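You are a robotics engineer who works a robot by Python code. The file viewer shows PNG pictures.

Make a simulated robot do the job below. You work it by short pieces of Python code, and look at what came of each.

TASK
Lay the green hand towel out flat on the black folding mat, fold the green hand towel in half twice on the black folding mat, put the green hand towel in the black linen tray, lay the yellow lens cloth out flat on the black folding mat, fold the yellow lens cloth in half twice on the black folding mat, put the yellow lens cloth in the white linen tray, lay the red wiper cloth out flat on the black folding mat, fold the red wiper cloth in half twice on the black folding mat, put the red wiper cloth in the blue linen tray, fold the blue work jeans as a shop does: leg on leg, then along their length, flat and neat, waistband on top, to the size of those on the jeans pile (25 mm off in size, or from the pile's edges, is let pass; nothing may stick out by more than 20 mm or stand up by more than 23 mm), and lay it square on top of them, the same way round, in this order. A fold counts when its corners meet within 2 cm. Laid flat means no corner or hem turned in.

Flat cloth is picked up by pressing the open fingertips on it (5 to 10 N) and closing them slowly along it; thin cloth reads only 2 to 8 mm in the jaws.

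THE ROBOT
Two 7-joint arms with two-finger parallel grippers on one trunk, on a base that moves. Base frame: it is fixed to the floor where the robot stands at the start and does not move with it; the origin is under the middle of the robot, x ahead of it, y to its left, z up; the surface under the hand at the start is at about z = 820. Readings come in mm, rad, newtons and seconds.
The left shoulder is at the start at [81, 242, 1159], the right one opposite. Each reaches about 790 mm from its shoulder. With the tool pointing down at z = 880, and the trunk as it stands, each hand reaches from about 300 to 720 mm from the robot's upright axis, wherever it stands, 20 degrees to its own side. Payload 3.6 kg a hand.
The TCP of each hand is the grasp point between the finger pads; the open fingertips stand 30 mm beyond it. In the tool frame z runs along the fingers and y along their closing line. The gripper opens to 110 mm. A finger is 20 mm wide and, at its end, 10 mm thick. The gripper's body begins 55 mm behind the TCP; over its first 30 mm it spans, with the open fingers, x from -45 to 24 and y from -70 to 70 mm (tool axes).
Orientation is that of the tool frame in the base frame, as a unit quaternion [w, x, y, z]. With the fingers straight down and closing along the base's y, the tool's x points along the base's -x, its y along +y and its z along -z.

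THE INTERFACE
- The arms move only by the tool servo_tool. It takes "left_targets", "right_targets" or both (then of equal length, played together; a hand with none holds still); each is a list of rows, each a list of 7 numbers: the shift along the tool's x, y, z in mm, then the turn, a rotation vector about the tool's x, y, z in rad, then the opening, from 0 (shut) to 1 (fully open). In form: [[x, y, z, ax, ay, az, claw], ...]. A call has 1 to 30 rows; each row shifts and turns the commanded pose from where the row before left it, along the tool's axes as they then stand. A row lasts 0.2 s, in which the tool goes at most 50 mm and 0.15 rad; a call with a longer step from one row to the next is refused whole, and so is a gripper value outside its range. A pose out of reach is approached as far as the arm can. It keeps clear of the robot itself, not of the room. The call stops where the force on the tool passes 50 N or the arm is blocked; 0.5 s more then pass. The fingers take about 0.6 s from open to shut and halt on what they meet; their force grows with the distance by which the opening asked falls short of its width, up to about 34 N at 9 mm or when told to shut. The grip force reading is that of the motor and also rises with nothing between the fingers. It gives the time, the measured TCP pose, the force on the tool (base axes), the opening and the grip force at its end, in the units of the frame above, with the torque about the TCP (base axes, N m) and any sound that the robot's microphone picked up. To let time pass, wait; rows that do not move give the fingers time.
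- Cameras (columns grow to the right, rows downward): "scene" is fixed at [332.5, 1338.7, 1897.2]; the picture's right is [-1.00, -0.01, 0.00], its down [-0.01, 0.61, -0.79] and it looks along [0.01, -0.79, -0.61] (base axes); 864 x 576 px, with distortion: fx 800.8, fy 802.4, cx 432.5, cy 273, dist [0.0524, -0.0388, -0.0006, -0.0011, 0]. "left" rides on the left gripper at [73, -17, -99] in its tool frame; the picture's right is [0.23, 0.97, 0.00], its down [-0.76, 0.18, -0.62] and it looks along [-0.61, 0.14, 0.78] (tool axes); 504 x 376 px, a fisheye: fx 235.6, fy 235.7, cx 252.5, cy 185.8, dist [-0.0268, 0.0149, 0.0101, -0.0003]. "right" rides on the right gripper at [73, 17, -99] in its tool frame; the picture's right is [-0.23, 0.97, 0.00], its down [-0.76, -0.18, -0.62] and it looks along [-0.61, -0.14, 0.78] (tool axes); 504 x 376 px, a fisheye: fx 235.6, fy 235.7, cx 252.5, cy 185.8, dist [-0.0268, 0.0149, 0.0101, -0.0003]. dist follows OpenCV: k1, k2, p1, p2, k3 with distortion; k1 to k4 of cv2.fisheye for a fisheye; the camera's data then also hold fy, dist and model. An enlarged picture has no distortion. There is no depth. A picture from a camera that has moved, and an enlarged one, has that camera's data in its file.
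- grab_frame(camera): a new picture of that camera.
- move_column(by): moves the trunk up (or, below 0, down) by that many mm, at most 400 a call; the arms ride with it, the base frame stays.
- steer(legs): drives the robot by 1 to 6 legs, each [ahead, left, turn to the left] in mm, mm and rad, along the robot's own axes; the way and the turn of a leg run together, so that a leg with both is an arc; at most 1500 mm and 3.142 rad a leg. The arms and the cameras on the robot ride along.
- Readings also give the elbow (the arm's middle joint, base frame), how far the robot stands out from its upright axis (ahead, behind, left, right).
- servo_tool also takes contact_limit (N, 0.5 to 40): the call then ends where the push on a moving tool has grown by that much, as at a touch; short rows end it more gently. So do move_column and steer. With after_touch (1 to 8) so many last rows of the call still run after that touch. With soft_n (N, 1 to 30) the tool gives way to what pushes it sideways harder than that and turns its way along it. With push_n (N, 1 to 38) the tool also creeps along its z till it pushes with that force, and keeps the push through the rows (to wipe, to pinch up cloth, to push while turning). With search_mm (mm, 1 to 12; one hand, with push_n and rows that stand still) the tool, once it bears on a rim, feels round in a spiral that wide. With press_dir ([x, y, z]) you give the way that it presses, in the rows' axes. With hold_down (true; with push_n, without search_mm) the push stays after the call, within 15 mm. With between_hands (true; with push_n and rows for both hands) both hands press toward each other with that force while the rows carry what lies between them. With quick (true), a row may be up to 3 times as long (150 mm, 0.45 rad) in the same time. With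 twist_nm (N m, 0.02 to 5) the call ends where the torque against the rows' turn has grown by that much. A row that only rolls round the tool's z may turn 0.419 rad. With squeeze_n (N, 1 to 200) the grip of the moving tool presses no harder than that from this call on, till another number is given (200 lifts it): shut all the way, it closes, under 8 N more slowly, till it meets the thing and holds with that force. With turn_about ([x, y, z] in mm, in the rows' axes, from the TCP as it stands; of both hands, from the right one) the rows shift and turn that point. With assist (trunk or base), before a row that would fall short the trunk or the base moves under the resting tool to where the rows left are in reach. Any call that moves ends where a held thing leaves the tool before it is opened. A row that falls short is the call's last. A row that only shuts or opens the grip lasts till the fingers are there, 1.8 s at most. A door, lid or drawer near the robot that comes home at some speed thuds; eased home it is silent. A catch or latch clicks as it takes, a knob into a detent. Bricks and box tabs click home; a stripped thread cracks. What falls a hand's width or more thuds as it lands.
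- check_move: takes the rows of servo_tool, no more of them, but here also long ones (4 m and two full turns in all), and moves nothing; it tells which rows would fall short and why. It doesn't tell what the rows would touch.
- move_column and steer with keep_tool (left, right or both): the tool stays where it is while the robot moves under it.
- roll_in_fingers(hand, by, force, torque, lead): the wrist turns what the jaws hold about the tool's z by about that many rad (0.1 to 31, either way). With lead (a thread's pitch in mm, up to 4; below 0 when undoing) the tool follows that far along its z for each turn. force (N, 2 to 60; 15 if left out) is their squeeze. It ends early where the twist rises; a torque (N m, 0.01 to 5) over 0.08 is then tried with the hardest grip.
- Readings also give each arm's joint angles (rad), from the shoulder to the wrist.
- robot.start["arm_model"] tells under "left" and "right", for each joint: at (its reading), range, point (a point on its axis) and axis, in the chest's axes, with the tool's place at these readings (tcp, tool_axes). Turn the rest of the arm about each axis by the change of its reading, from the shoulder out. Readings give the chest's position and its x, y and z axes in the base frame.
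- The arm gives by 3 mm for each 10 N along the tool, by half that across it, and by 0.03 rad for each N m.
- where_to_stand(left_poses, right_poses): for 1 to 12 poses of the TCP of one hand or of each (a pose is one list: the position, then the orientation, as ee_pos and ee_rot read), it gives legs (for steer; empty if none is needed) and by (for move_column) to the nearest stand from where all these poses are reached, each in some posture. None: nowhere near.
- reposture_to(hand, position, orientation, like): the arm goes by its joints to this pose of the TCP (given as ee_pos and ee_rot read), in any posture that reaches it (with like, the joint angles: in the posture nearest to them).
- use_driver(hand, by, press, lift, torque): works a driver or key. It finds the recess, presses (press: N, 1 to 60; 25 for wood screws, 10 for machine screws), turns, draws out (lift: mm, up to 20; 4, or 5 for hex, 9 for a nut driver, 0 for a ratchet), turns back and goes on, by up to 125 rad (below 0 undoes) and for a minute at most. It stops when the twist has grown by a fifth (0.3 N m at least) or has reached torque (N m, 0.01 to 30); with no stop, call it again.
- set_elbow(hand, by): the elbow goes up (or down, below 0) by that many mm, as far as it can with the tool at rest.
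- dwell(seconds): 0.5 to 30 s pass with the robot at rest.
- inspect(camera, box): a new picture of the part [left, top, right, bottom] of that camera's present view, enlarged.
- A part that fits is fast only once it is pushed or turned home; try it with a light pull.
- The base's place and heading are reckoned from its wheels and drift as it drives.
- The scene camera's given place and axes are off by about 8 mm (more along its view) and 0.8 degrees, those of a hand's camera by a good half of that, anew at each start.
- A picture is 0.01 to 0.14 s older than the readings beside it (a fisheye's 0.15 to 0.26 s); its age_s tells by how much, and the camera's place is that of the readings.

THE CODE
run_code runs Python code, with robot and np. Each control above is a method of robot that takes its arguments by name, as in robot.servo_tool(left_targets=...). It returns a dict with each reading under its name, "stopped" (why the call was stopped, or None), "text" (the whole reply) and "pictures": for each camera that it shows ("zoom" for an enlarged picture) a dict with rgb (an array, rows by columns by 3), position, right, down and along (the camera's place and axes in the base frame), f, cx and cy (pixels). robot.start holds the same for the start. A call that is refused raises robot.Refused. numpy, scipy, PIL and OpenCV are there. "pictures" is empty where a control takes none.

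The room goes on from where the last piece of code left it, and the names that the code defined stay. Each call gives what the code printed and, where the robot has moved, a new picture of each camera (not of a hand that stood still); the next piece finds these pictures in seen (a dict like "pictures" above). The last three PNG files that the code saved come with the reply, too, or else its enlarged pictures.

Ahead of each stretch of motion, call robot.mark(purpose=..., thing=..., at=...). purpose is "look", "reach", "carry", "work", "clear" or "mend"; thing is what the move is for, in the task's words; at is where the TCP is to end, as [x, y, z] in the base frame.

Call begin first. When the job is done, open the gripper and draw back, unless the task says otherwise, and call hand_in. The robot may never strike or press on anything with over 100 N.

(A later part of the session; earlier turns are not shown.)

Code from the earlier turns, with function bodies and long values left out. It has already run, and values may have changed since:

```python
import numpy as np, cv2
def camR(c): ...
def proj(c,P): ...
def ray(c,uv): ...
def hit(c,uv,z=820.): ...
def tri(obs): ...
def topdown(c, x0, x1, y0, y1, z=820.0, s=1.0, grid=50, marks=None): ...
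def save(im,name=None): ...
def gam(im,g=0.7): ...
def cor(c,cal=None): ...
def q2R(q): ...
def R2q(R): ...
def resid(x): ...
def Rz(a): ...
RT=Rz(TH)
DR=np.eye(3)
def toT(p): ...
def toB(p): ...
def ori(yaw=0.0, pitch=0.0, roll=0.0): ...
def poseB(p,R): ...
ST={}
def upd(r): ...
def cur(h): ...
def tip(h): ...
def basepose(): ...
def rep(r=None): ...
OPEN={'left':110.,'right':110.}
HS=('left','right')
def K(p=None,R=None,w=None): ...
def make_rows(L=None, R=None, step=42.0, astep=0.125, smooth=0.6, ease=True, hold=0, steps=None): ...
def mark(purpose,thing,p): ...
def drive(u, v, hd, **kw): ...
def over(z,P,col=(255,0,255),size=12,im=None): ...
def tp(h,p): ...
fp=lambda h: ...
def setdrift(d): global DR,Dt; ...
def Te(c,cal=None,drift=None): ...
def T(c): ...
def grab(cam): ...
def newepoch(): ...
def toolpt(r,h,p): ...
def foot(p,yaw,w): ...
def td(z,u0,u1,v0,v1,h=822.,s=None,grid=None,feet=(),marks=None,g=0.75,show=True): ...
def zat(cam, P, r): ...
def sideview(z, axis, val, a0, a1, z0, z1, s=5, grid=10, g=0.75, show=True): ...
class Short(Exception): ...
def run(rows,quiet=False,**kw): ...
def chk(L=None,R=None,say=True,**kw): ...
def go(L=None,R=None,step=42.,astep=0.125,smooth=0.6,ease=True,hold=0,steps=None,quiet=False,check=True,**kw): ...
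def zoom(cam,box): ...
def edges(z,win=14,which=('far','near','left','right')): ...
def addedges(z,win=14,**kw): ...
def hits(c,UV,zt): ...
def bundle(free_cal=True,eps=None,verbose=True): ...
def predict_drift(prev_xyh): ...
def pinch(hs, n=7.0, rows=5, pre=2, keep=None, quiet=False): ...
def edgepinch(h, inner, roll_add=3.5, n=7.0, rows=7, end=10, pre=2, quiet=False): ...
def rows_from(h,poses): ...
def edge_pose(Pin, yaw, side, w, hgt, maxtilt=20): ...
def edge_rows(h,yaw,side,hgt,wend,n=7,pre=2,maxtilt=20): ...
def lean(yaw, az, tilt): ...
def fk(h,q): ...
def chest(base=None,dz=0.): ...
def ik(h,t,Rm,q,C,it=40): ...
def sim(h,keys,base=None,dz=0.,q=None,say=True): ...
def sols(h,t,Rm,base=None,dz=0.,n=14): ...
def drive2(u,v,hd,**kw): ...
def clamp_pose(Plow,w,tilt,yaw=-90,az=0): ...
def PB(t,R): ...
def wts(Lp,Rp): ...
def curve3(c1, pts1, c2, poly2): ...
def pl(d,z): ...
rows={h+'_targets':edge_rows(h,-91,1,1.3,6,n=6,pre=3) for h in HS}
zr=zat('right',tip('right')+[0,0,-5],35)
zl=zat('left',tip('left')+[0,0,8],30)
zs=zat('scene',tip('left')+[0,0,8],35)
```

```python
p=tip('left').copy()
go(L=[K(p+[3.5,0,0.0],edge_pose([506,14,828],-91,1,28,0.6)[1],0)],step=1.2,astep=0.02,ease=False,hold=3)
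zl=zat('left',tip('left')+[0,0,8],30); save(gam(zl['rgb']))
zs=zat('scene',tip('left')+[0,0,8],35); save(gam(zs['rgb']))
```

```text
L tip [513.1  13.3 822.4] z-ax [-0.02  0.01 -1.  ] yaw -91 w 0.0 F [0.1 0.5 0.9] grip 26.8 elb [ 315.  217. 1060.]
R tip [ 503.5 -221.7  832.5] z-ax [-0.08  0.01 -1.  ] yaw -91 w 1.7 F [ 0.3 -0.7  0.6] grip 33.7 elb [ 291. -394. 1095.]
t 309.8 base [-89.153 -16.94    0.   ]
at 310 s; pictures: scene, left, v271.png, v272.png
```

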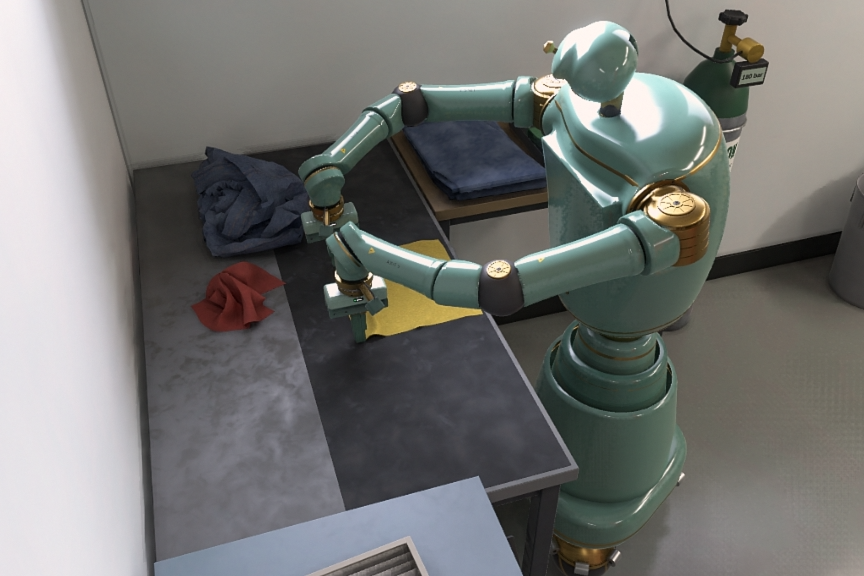

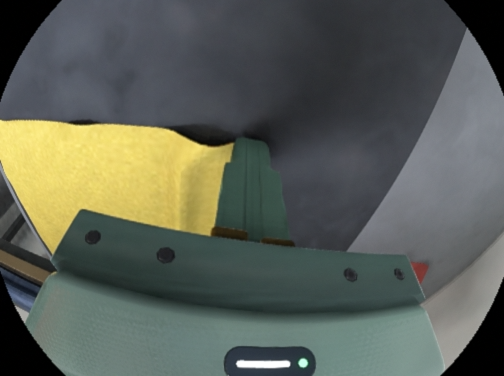

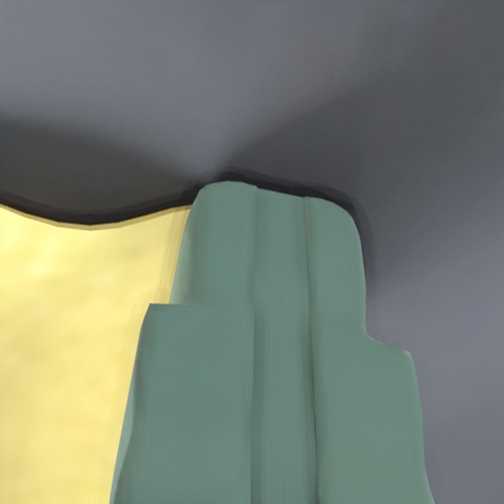

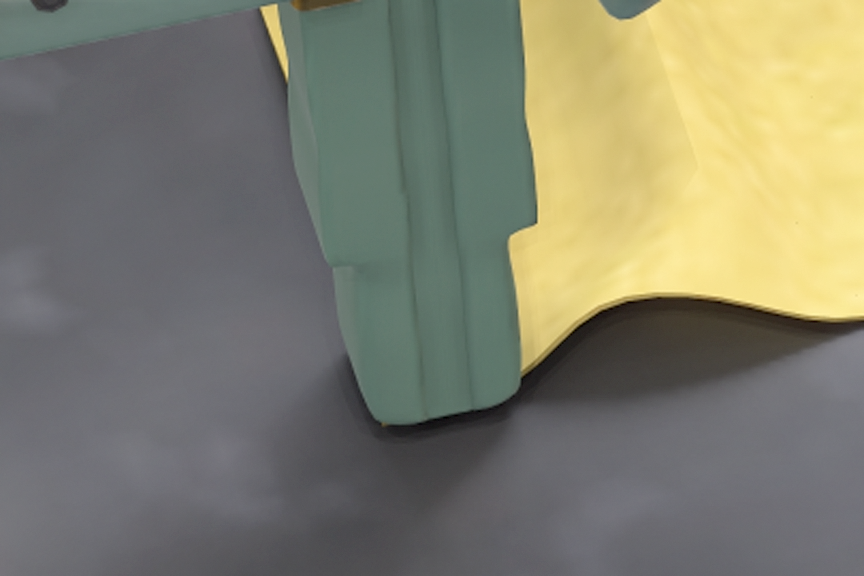

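```python
mark('mend','yellow lens cloth',[505,5,845])
go(L=[K(tip('left')+[0,0,12]),K([505,5,845],ori(-91),26)],steps=[12,15],smooth=0.3,hold=2)
zl=zat('left',[480,0,823],65); td(zl,420,550,-70,60,h=822,feet=[(tip('left'),-91,26)])
zs=zat('scene',[400,-100,823],190); td(zs,230,570,-280,70,h=822)
zr=zat('right',[400,-170,823],160); td(zr,230,570,-280,20,h=822)
```

```text
L tip [505.1   6.1 843.8] z-ax [ 0.   -0.01 -1.  ] yaw -91 w 25.9 F [-0.2  0.3  0.2] grip 0.0 elb [ 315.  225. 1071.]
R tip [ 503.5 -221.7  832.4] z-ax [-0.08  0.01 -1.  ] yaw -91 w 1.7 F [ 0.2  0.3 -0.3] grip 33.8 elb [ 291. -394. 1095.]
t 310.9 base [-89.153 -16.94    0.   ]
at 311 s; pictures: scene, left, v273.png, v274.png, v275.png
```

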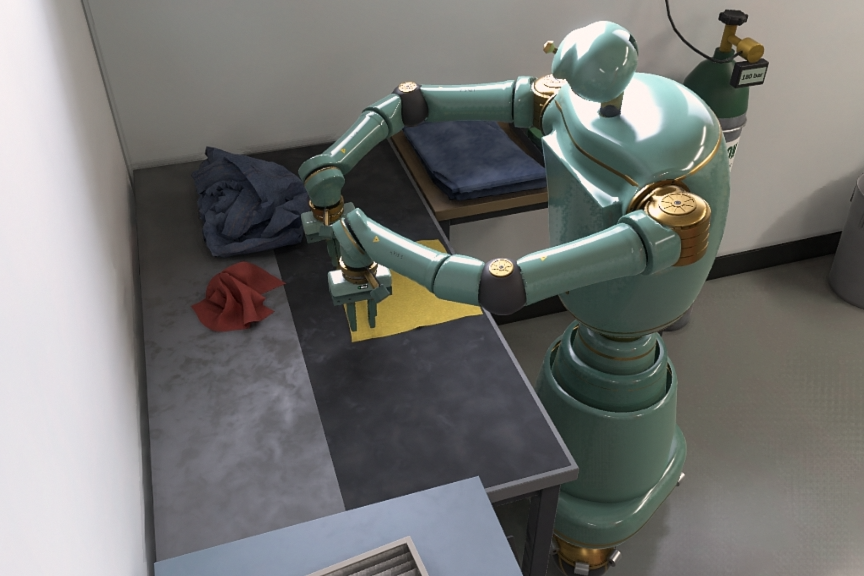

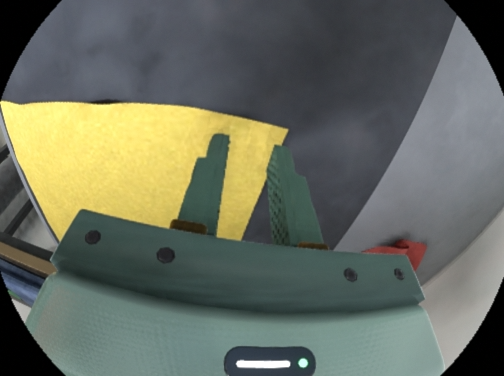

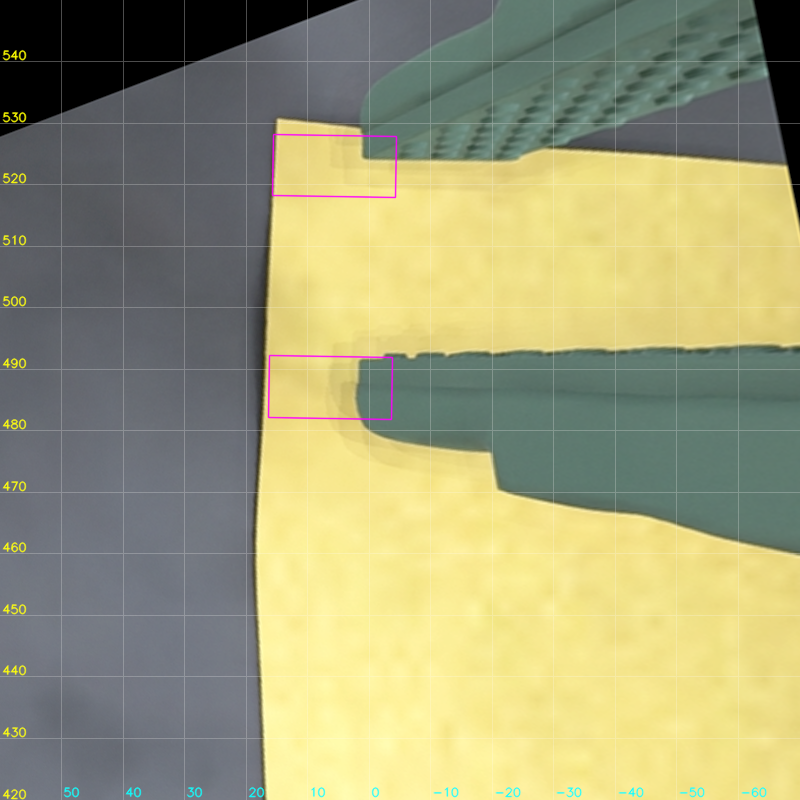

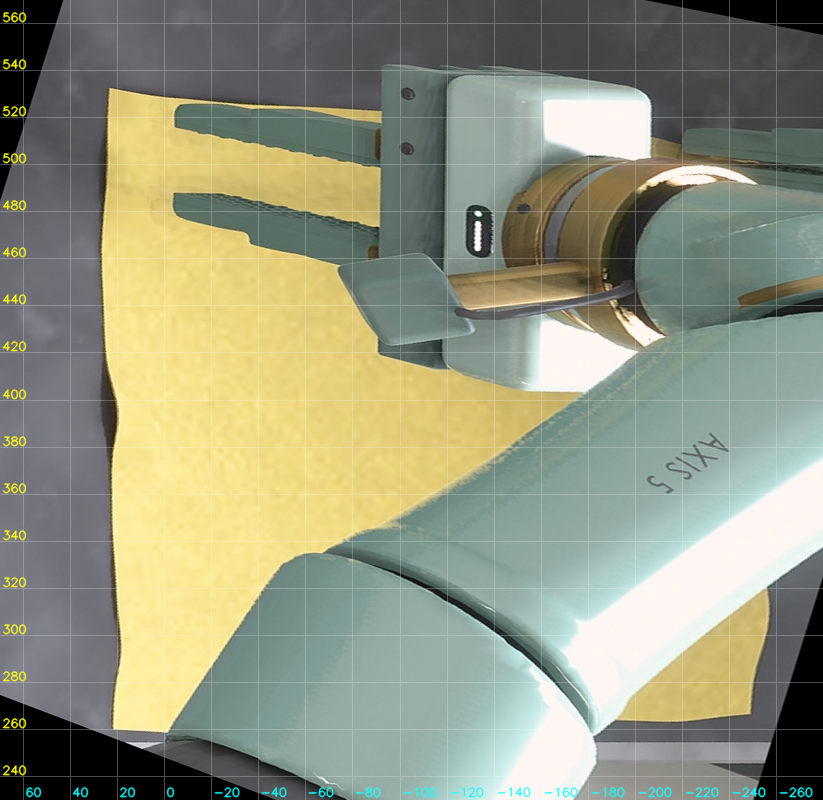

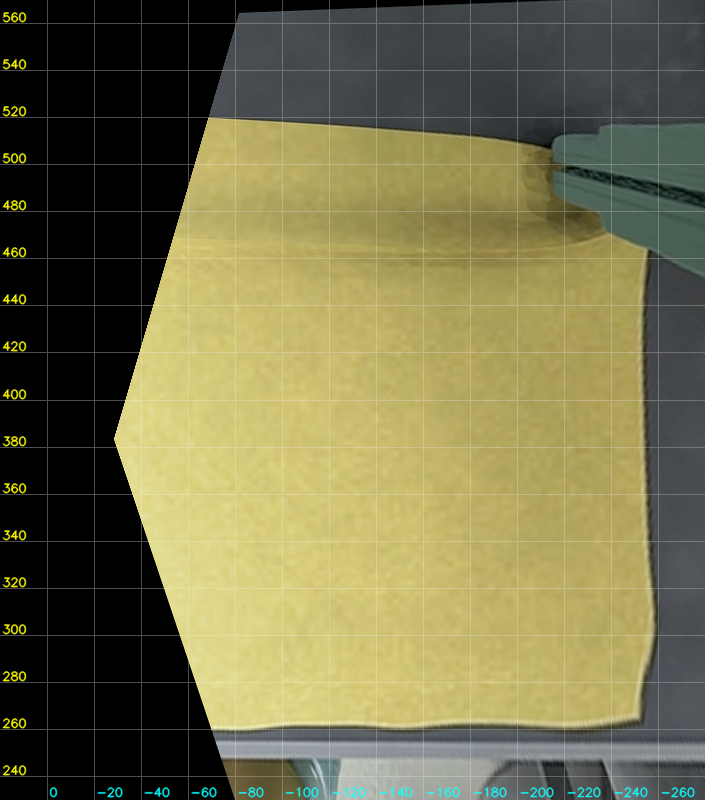

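```python
mark('mend','yellow lens cloth',[500,-235,845])
go(R=[K([512,-222,831],None,2),K([514,-224,833],None,16),K([503,-234,846],ori(-93),26)],steps=[8,8,14],smooth=0.3,hold=2)
zl=zat('left',[490,0,823],55); td(zl,450,550,-60,50,h=822,feet=[((511,0),-94,26)])
zr=zat('right',[490,-230,823],55); td(zr,450,550,-280,-170,h=822,feet=[((500,-238),-93,26)])
```

```text
L tip [505.    6.2 843.6] z-ax [-0.   -0.01 -1.  ] yaw -91 w 25.9 F [-0.3  0.5 -0.3] grip 0.0 elb [ 314.  228. 1070.]
R tip [ 502.8 -233.4  846.5] z-ax [-0.  0. -1.] yaw -93 w 25.6 F [-0.3  0.  -0.4] grip 0.1 elb [ 277. -410. 1102.]
t 312.2 base [-89.153 -16.94    0.   ]
at 312 s; pictures: scene, right, v276.png, v277.png
```

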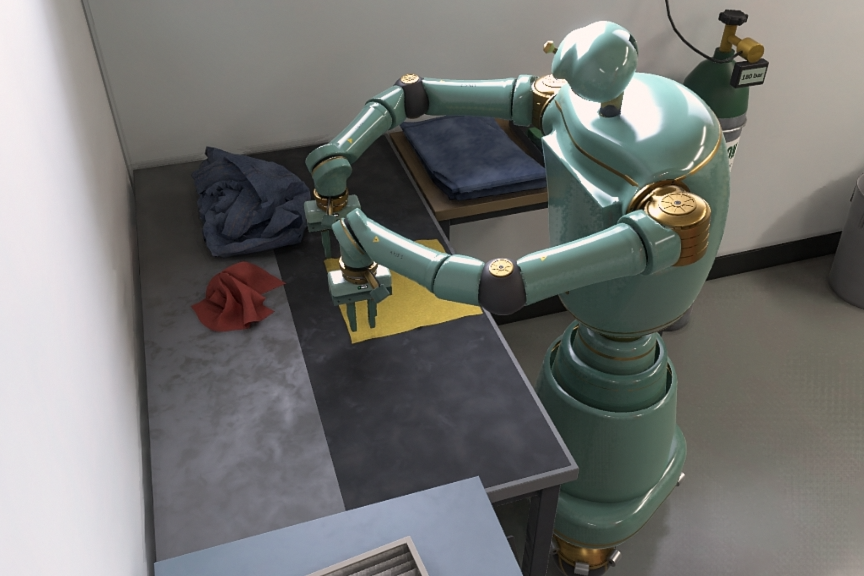

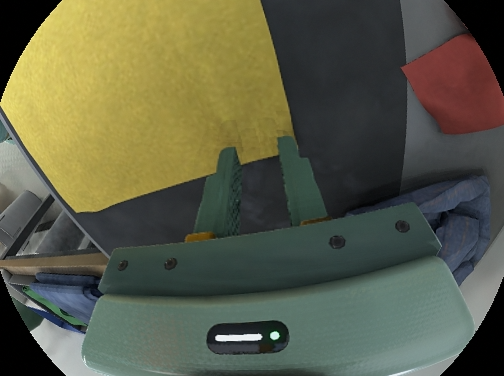

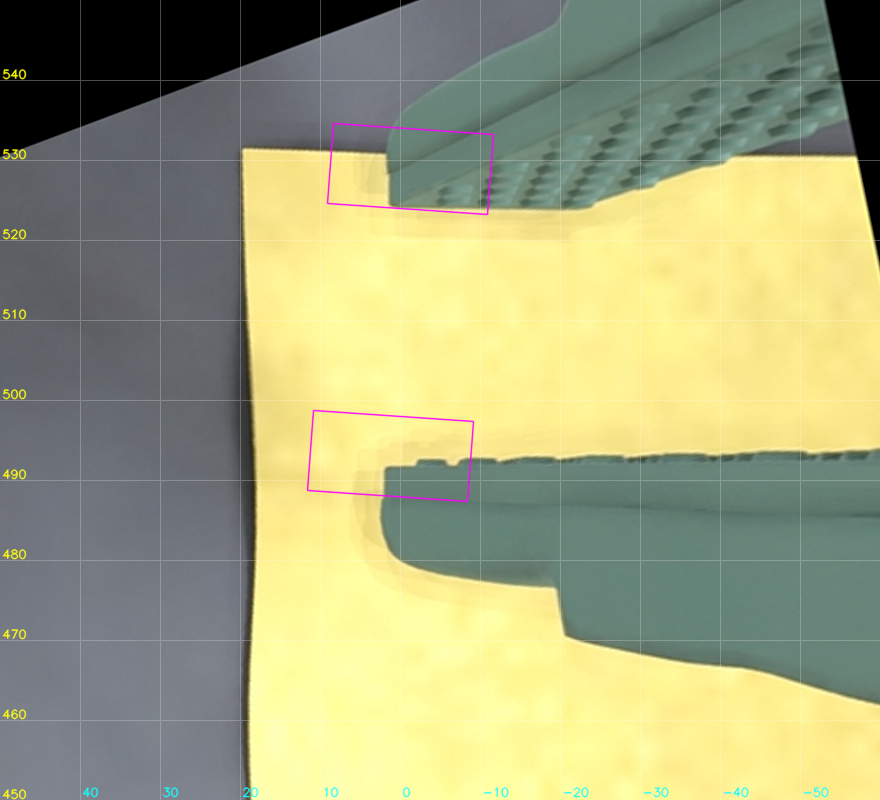

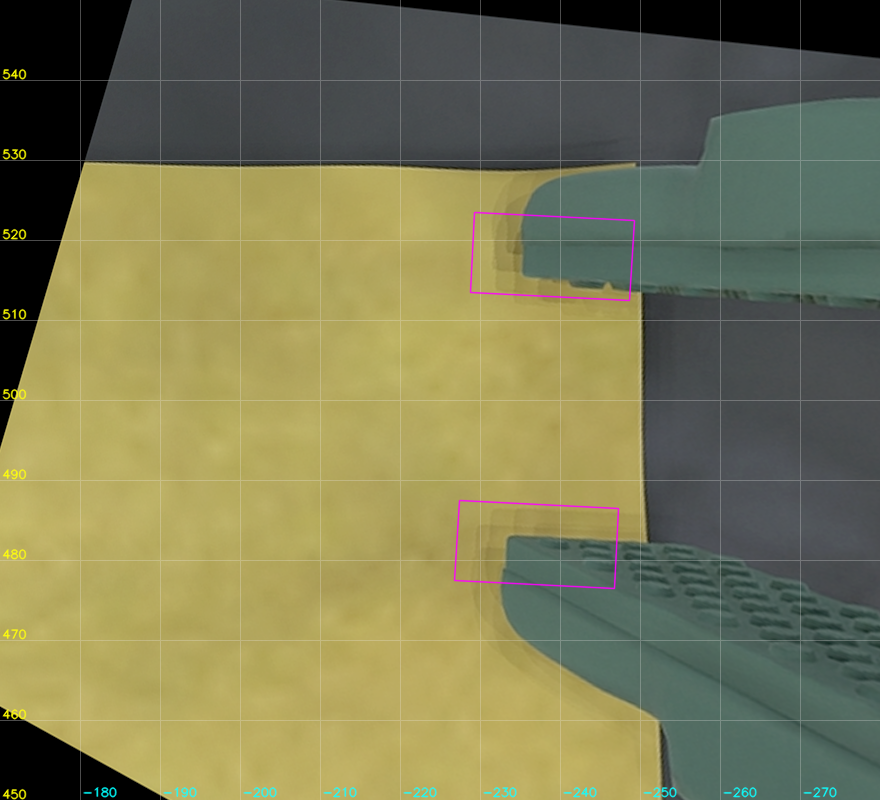

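```python
mark('work','yellow lens cloth',[500,4,823])
go(L=[K([511,4,836],ori(-90)),K([511,4,826])],R=[K([509,-234,835],ori(-90)),K([509,-234,824.5])],step=12,smooth=0.3,quiet=True)
pinch(HS,n=6,rows=5,pre=3,keep={'left':[-1,0,0],'right':[-1,0,0],'end':4})
zl=zat('left',tip('left')+[0,0,8],30); save(gam(zl['rgb']))
zr=zat('right',tip('right')+[0,0,8],30); save(gam(zr['rgb']))
zs=zat('scene',tip('left')+[0,0,8],35); save(gam(zs['rgb']))
```

```text
L tip [500.1   3.6 822. ] z-ax [ 0.01  0.   -1.  ] yaw -90 w 0.1 F [ 0.9 -0.3  6.9] grip 26.4 elb [ 312.  226. 1058.]
R tip [ 497.4 -234.1  821.6] z-ax [ 0.01 -0.   -1.  ] yaw -90 w 0.0 F [1.7 0.8 6.3] grip 26.3 elb [ 274. -414. 1087.]
t 315.3 base [-89.153 -16.94    0.   ]
at 315 s; pictures: scene, right, left, v278.png, v279.png, v280.png
```

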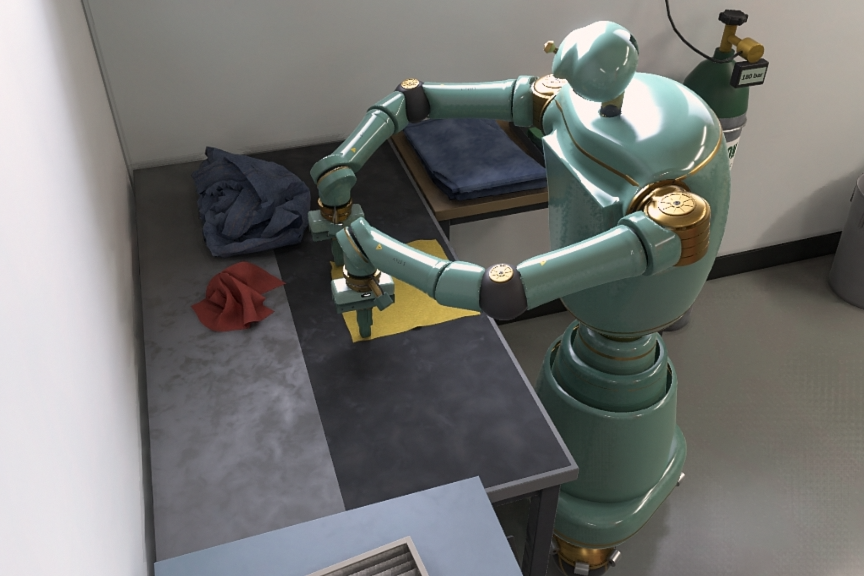

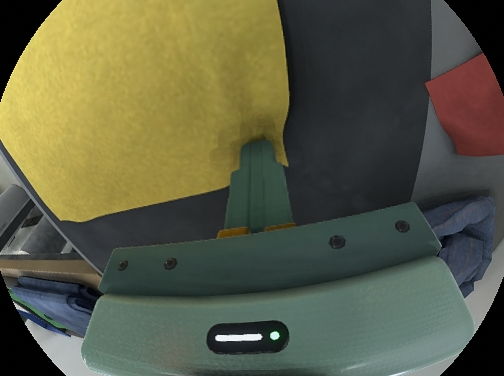

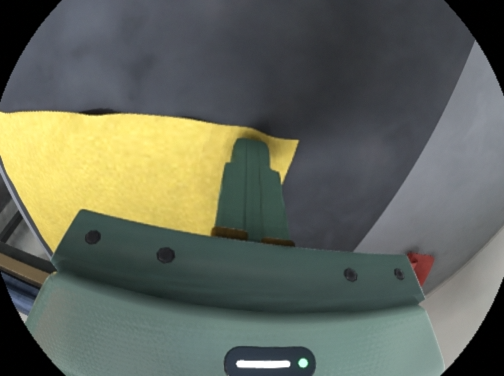

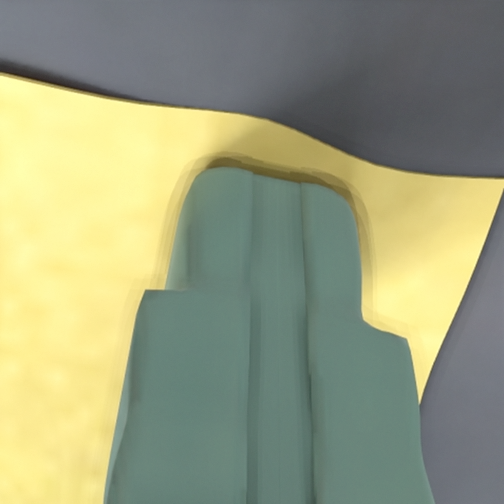

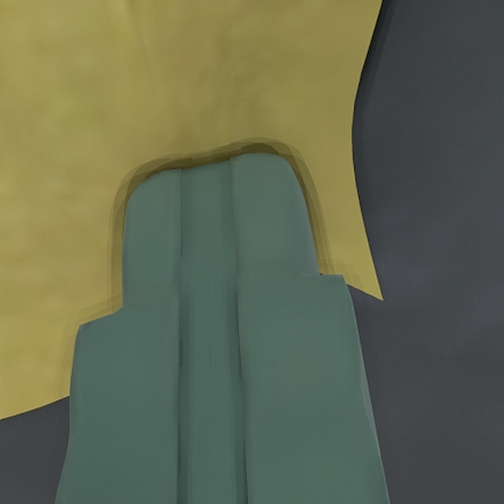

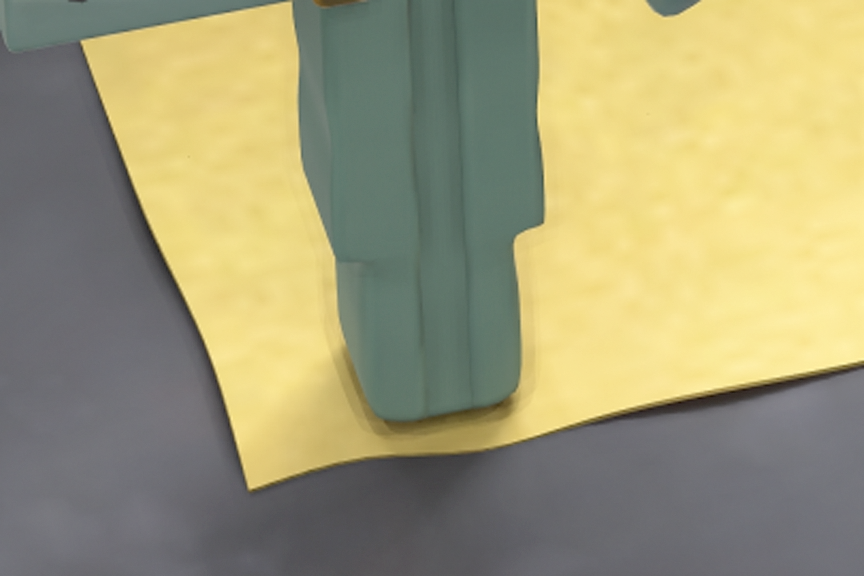

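```python
mark('mend','yellow lens cloth',[502,2,840])
go(L=[K(tip('left')+[0,0,10]),K([502,2,842],ori(-90),44)],R=[K(tip('right')+[0,0,10]),K([499,-235,842],ori(-90),44)],steps=[12,15],smooth=0.2,hold=2)
zl=zat('left',[490,0,823],55); td(zl,450,550,-60,50,h=822,feet=[((502,2),-90,47)])
zr=zat('right',[490,-230,823],55); td(zr,450,550,-280,-170,h=822,feet=[((499,-235),-90,47)])
```

```text
L tip [501.3   3.6 838.2] z-ax [-0.  0. -1.] yaw -90 w 44.4 F [ 0.5  0.5 -0.1] grip 0.0 elb [ 315.  222. 1064.]
R tip [ 499.5 -233.8  840.5] z-ax [-0. -0. -1.] yaw -90 w 44.3 F [-0.6  0.2 -0.3] grip 0.1 elb [ 276. -413. 1100.]
t 316.4 base [-89.153 -16.94    0.   ]
at 316 s; pictures: scene, right, left, v281.png, v282.png
```

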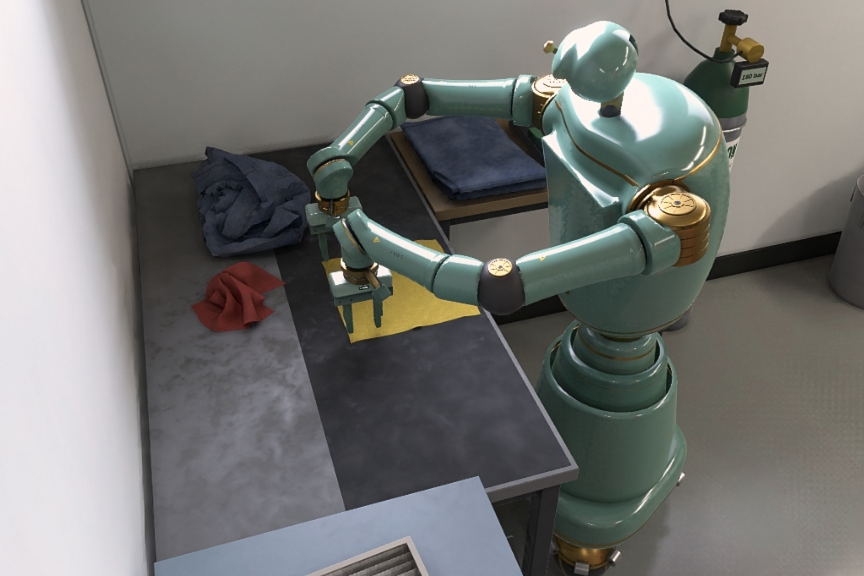

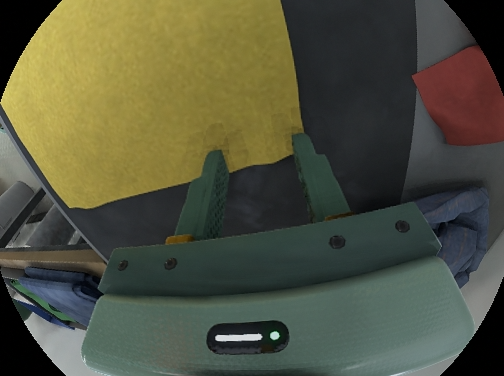

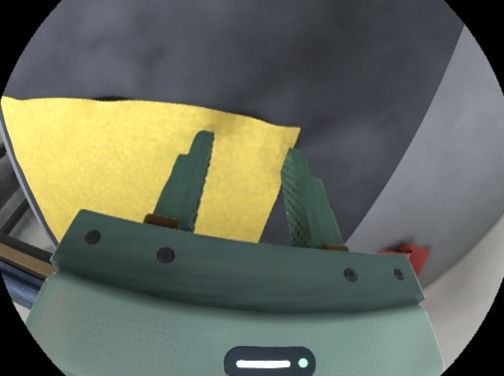

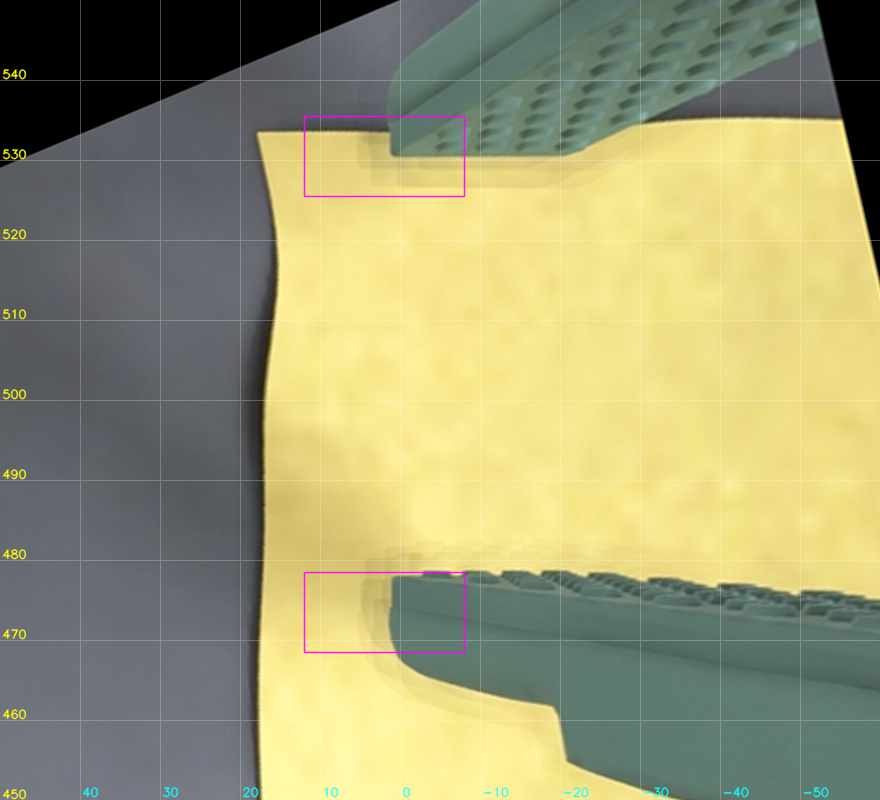

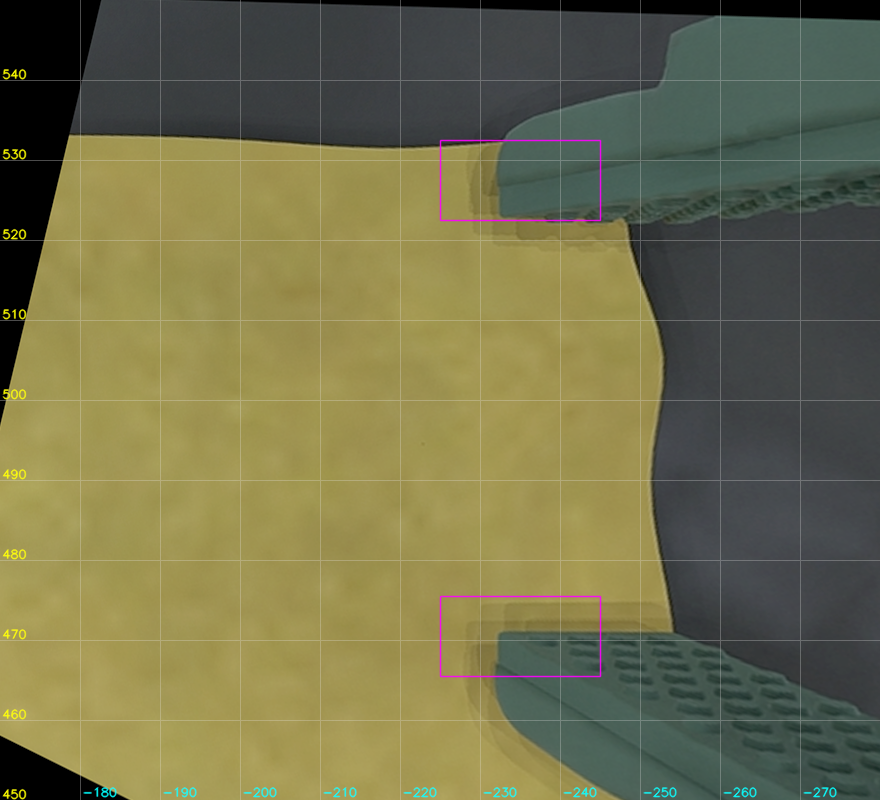

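```python
def load(h):
    p,R=cur(h); F=DR@np.array(ST[h+'_contact_force']); tq=RT.T@DR@np.array(ST[h+'_torque']); F=RT.T@F
    tq=tq-np.cross(R[:,2]*.03,F)
    y=float(tq@np.cross(R[:,1],[0,0,1]))/max(F[2],.5)*1000
    print(h,'Fz %.1f'%F[2],'torque',tq.round(3),'centre of load along +y %.0f mm'%y,'y-axis',R[:,1].round(3)); return y
for h in HS: load(h)
mark('work','yellow lens cloth',[485,2,823])
go(L=[K([503,2,826],ori(-90,0,0.3))],R=[K([501.5,-234,825],ori(-90,0,0.3))],step=10,quiet=True)
for h in HS: load(h)
run({h+'_targets':[[0,0,0,0,0,0,OPEN[h]/110]]*3 for h in HS},push_n=7)
for h in HS: load(h)
```

```text
left Fz -0.1 torque [-0.017  0.005  0.   ] centre of load along +y -10 mm y-axis [ 1.     0.002 -0.001]
right Fz -0.3 torque [-0.034 -0.007  0.03 ] centre of load along +y 14 mm y-axis [ 1.    -0.003 -0.005]
left Fz 0.6 torque [ 0.005  0.044 -0.   ] centre of load along +y -73 mm y-axis [ 1.     0.002 -0.007]
right Fz -0.2 torque [-0.03   0.016 -0.01 ] centre of load along +y -32 mm y-axis [ 1.    -0.002  0.003]
L tip [502.6   1.4 821.2] z-ax [-0. -0. -1.] yaw -90 w 44.4 F [0.5 0.  7.5] grip 0.1 elb [ 315.  219. 1056.]
R tip [ 502.6 -235.4  821.9] z-ax [ 0.  0. -1.] yaw -90 w 44.3 F [-0.3 -0.8  7.5] grip 0.7 elb [ 279. -412. 1089.]
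t 318.6 base [-89.153 -16.94    0.   ]
left Fz 7.5 torque [-0.002  0.07  -0.03 ] centre of load along +y -9 mm y-axis [ 1.     0.002 -0.   ]
right Fz 7.5 torque [-0.054  0.135  0.03 ] centre of load along +y -18 mm y-axis [ 1.    -0.002  0.   ]
at 319 s; pictures: scene, right, left
```

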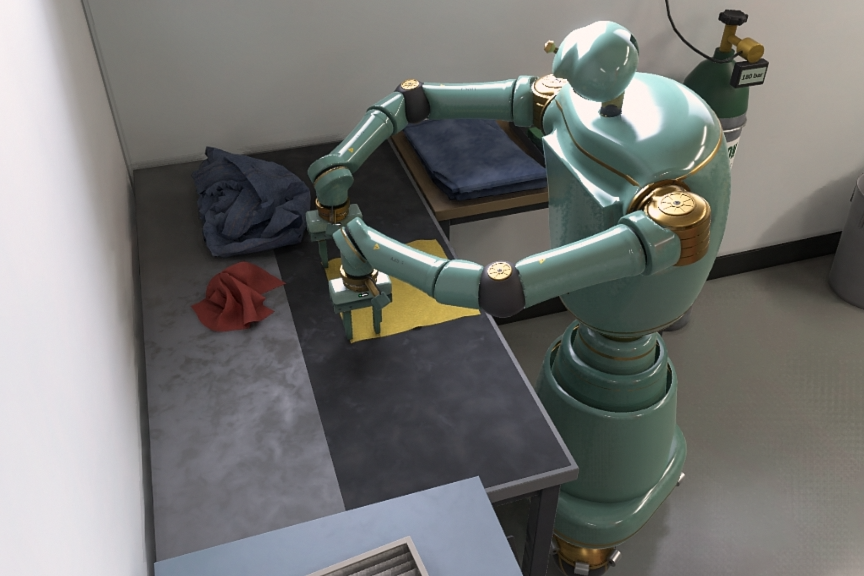

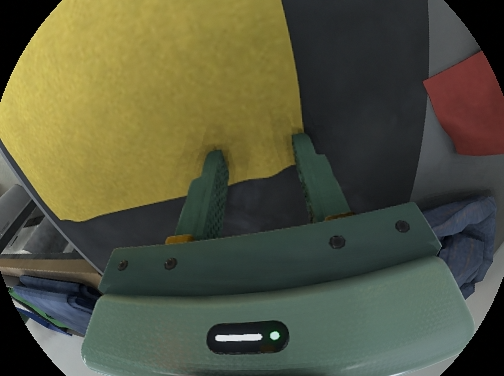

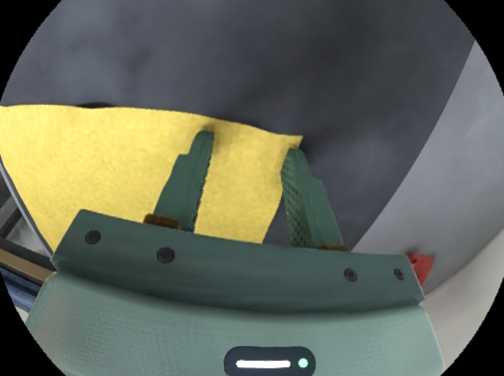

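```python
def pinch2(hs,n=7.,rows=8,tilt={},keep={},end=5,pre=2):
    kw={}
    for h in hs:
        w=OPEN[h]/110; dy=keep.get(h,0)*max(OPEN[h]-end,0)/2/rows
        kw[h+'_targets']=[[0,0,0,tilt.get(h,0)/pre,0,0,w]]*pre+[[0,dy,0,0,0,0,w*(1-(i+1)/rows)] for i in range(rows)]+[[0,0,0,0,0,0,0]]*2
    return run(kw,push_n=n)
pinch2(HS,7,8,tilt={'left':.006,'right':.013},keep={'left':-1,'right':-1})
zl=zat('left',tip('left')+[0,0,8],35); save(gam(zl['rgb']))
zr=zat('right',tip('right')+[0,0,8],35); save(gam(zr['rgb']))
zs=zat('scene',tip('left')+[0,0,8],40); save(gam(zs['rgb']))
```

```text
L tip [485.4   1.1 821.6] z-ax [ 0. -0. -1.] yaw -90 w 2.1 F [1.1 0.7 6.3] grip 28.2 elb [ 312.  233. 1057.]
R tip [ 482.8 -235.1  821.7] z-ax [-0.01 -0.   -1.  ] yaw -90 w 2.3 F [0.9 0.2 6.5] grip 34.2 elb [ 273. -424. 1090.]
t 321.1 base [-89.153 -16.94    0.   ]
at 321 s; pictures: scene, right, left, v283.png, v284.png, v285.png
```

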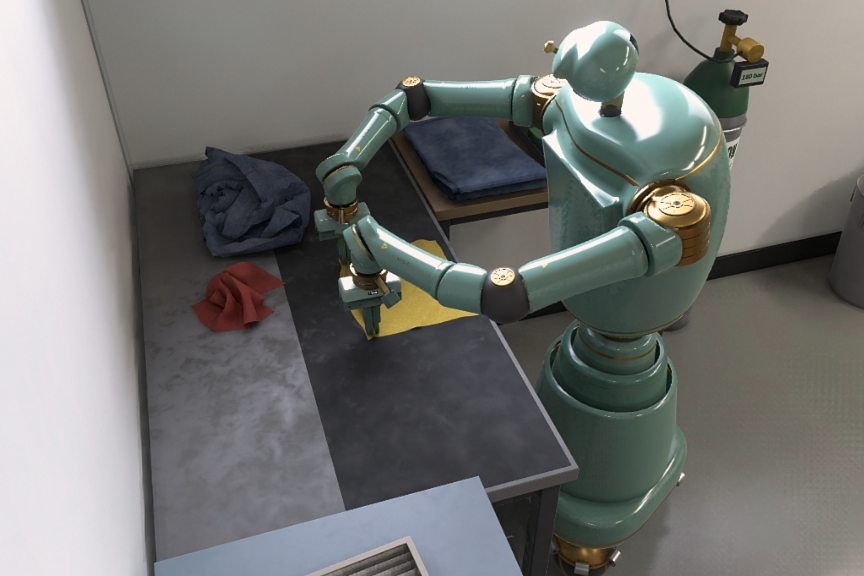

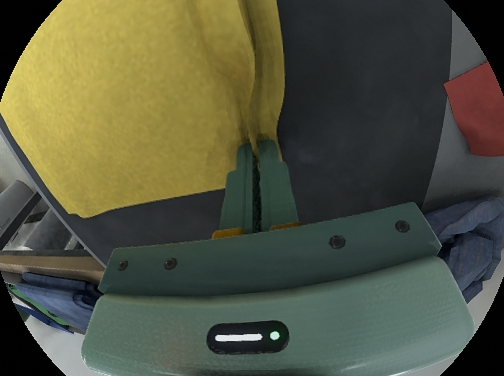

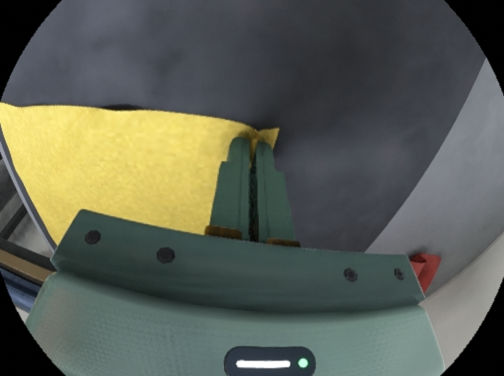

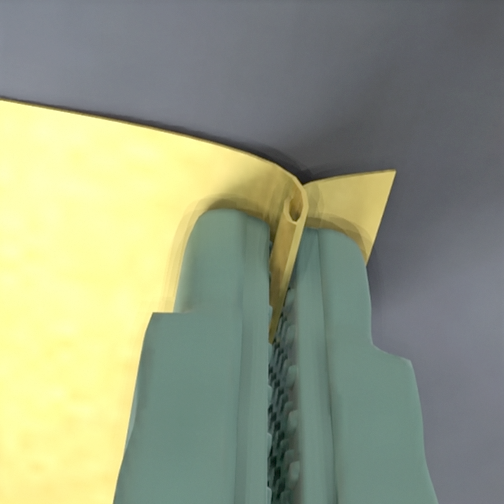

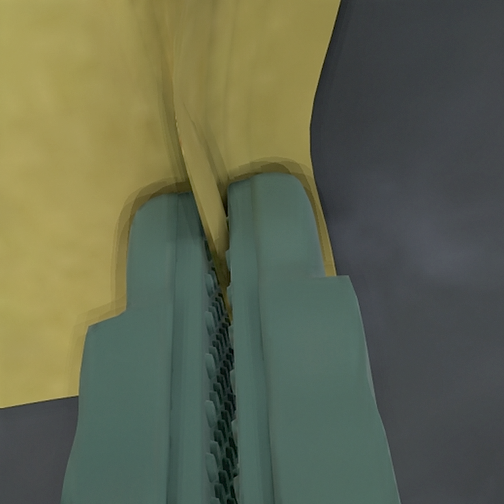

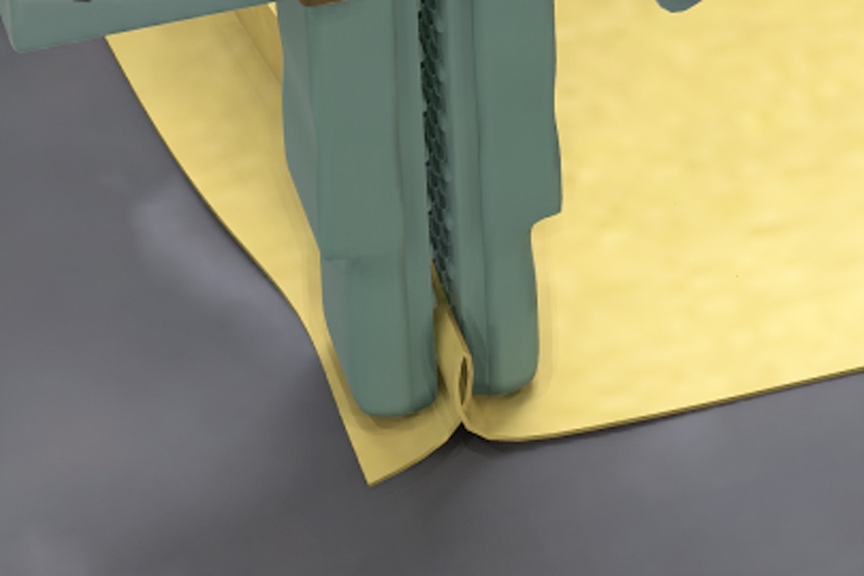

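```python
zl0=zat('left',[265,10,823],50); zr0=zat('right',[265,-240,823],50)
mark('work','yellow lens cloth',[308,1,836])
go(L=[K([480,1,840]),K([462,1,872],lean(-90,0,6))],R=[K([478,-235,840]),K([462,-235,872],lean(-90,0,6))],step=20,quiet=True)
rep(upd(robot.move_column(by=130,keep_tool='both')))
Lk=[K([430,1,896],lean(-90,0,14)),K([390,1,902],lean(-90,0,24)),K([350,1,885],lean(-90,0,34))]
Rk=[K(k[0]*[1,0,1]+[0,-235,0],k[1]) for k in Lk]
go(L=Lk,R=Rk,step=20,hold=2)
zl=zat('left',[320,0,840],90); td(zl,230,430,-100,60,h=822)
zr=zat('right',[320,-220,840],90); td(zr,230,430,-280,-120,h=822)
zs=zat('scene',[340,0,850],100); save(gam(zs['rgb']))
```

```text
L tip [460.8   1.3 867.2] z-ax [ 0.1 -0.  -1. ] yaw -90 w 2.1 F [ 0.8 -0.5 -0.6] grip 29.3 elb [ 260.  221. 1142.]
R tip [ 460.4 -234.5  868.4] z-ax [ 0.1  -0.   -0.99] yaw -90 w 2.3 F [-0.3  0.3  0. ] grip 34.0 elb [ 229. -408. 1176.]
t 325.3 base [-89.153 -16.94    0.   ]
Traceback (most recent call last):
  File "code166", line 7, in <module>
    go(L=Lk,R=Rk,step=20,hold=2)
    ~~^^^^^^^^^^^^^^^^^^^^^^^^^^
Short: not moved: right hand would fall short: row 7, 8 (row 7: joint 3, 5 at its end (1 is at the shoulder); short by 8.0 mm and 0.035 rad; another posture of the arm reaches the last pose; with assist the robot looks for a place from which the rows are in reach)
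at 325 s; pictures: scene, right, left, 783_zoom.png, 785_zoom.png
```

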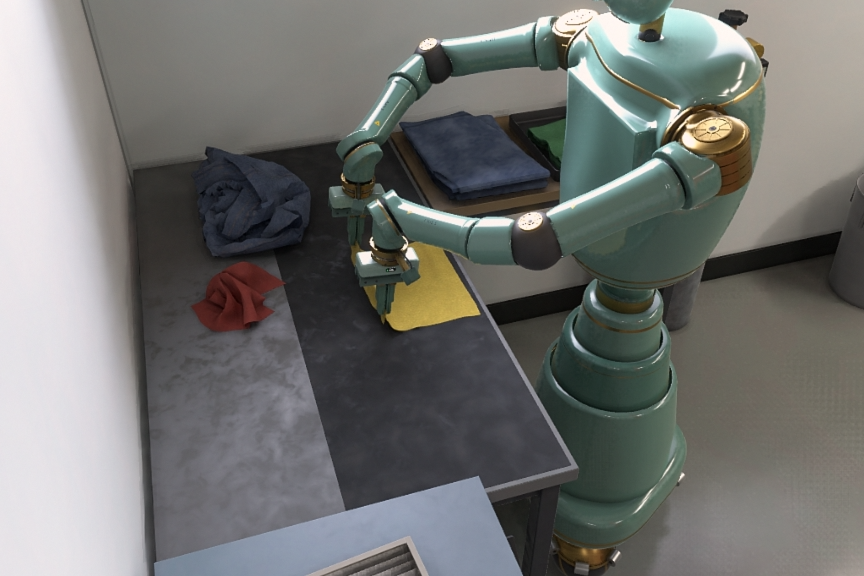

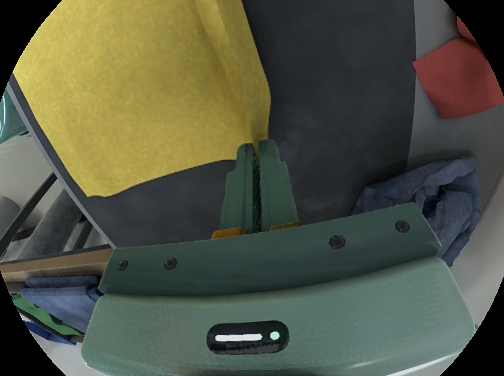

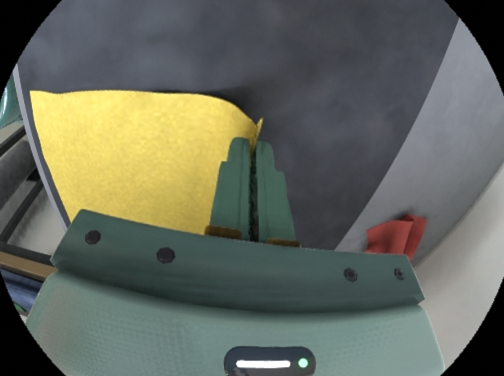

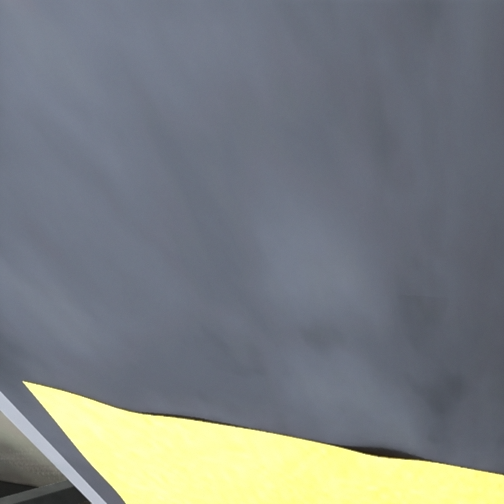

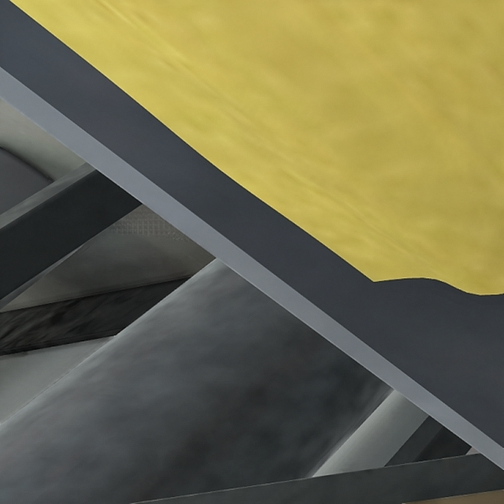

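```python
print(ST['right_joint angles'],ST['left_joint angles'])
def foldkeys(v,tilt,az,yaw=-90):
    P=[[430,v,896],[390,v,902],[350,v,885],[322,v,856],[312,v,834]]; f=[.3,.5,.7,.9,1]
    return [K(p,lean(yaw,az,6+(tilt-6)*q)) for p,q in zip(P,f)]
for tilt,az in ((20,0),(25,0),(30,20),(35,25),(40,30),(30,-20)):
    print(tilt,az,chk(R=foldkeys(-235,tilt,az),say=False)[:150])
print(chk(L=foldkeys(1,35,0),say=False)[:200])
zl=zat('left',[300,0,823],70); td(zl,230,400,-80,60,h=822)
zr=zat('right',[300,-230,823],70); td(zr,230,400,-290,-150,h=822)
```

```text
[1.415, 0.595, -1.695, 1.36, -2.213, 1.421, -1.148] [1.326, 0.086, -1.545, 1.045, 1.67, -1.604, -0.098]
20 0 every row is in reach
25 0 right hand would fall short: row 6 (row 6: joint 3, 5 at its end (1 is at the shoulder); short by 17.0 mm and 0.035 rad; another posture of the arm re
30 20 right hand would fall short: row 5, 6 (row 5: joint 5 at its end (1 is at the shoulder); short by 10.0 mm and 0.017 rad; another posture of the arm re
35 25 right hand would fall short: row 6, 7 (row 6: joint 5 at its end (1 is at the shoulder); short by 20.0 mm and 0.052 rad; another posture of the arm re
40 30 right hand would fall short: row 6, 7 (row 6: joint 5 at its end (1 is at the shoulder); short by 20.0 mm and 0.052 rad; another posture of the arm re
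30 -20 right hand would fall short: row 6 (row 6: joint 3, 5 at its end (1 is at the shoulder); short by 20.0 mm and 0.035 rad; another posture of the arm re
every row is in reach
at 325 s; pictures: scene, v286.png, v287.png
```

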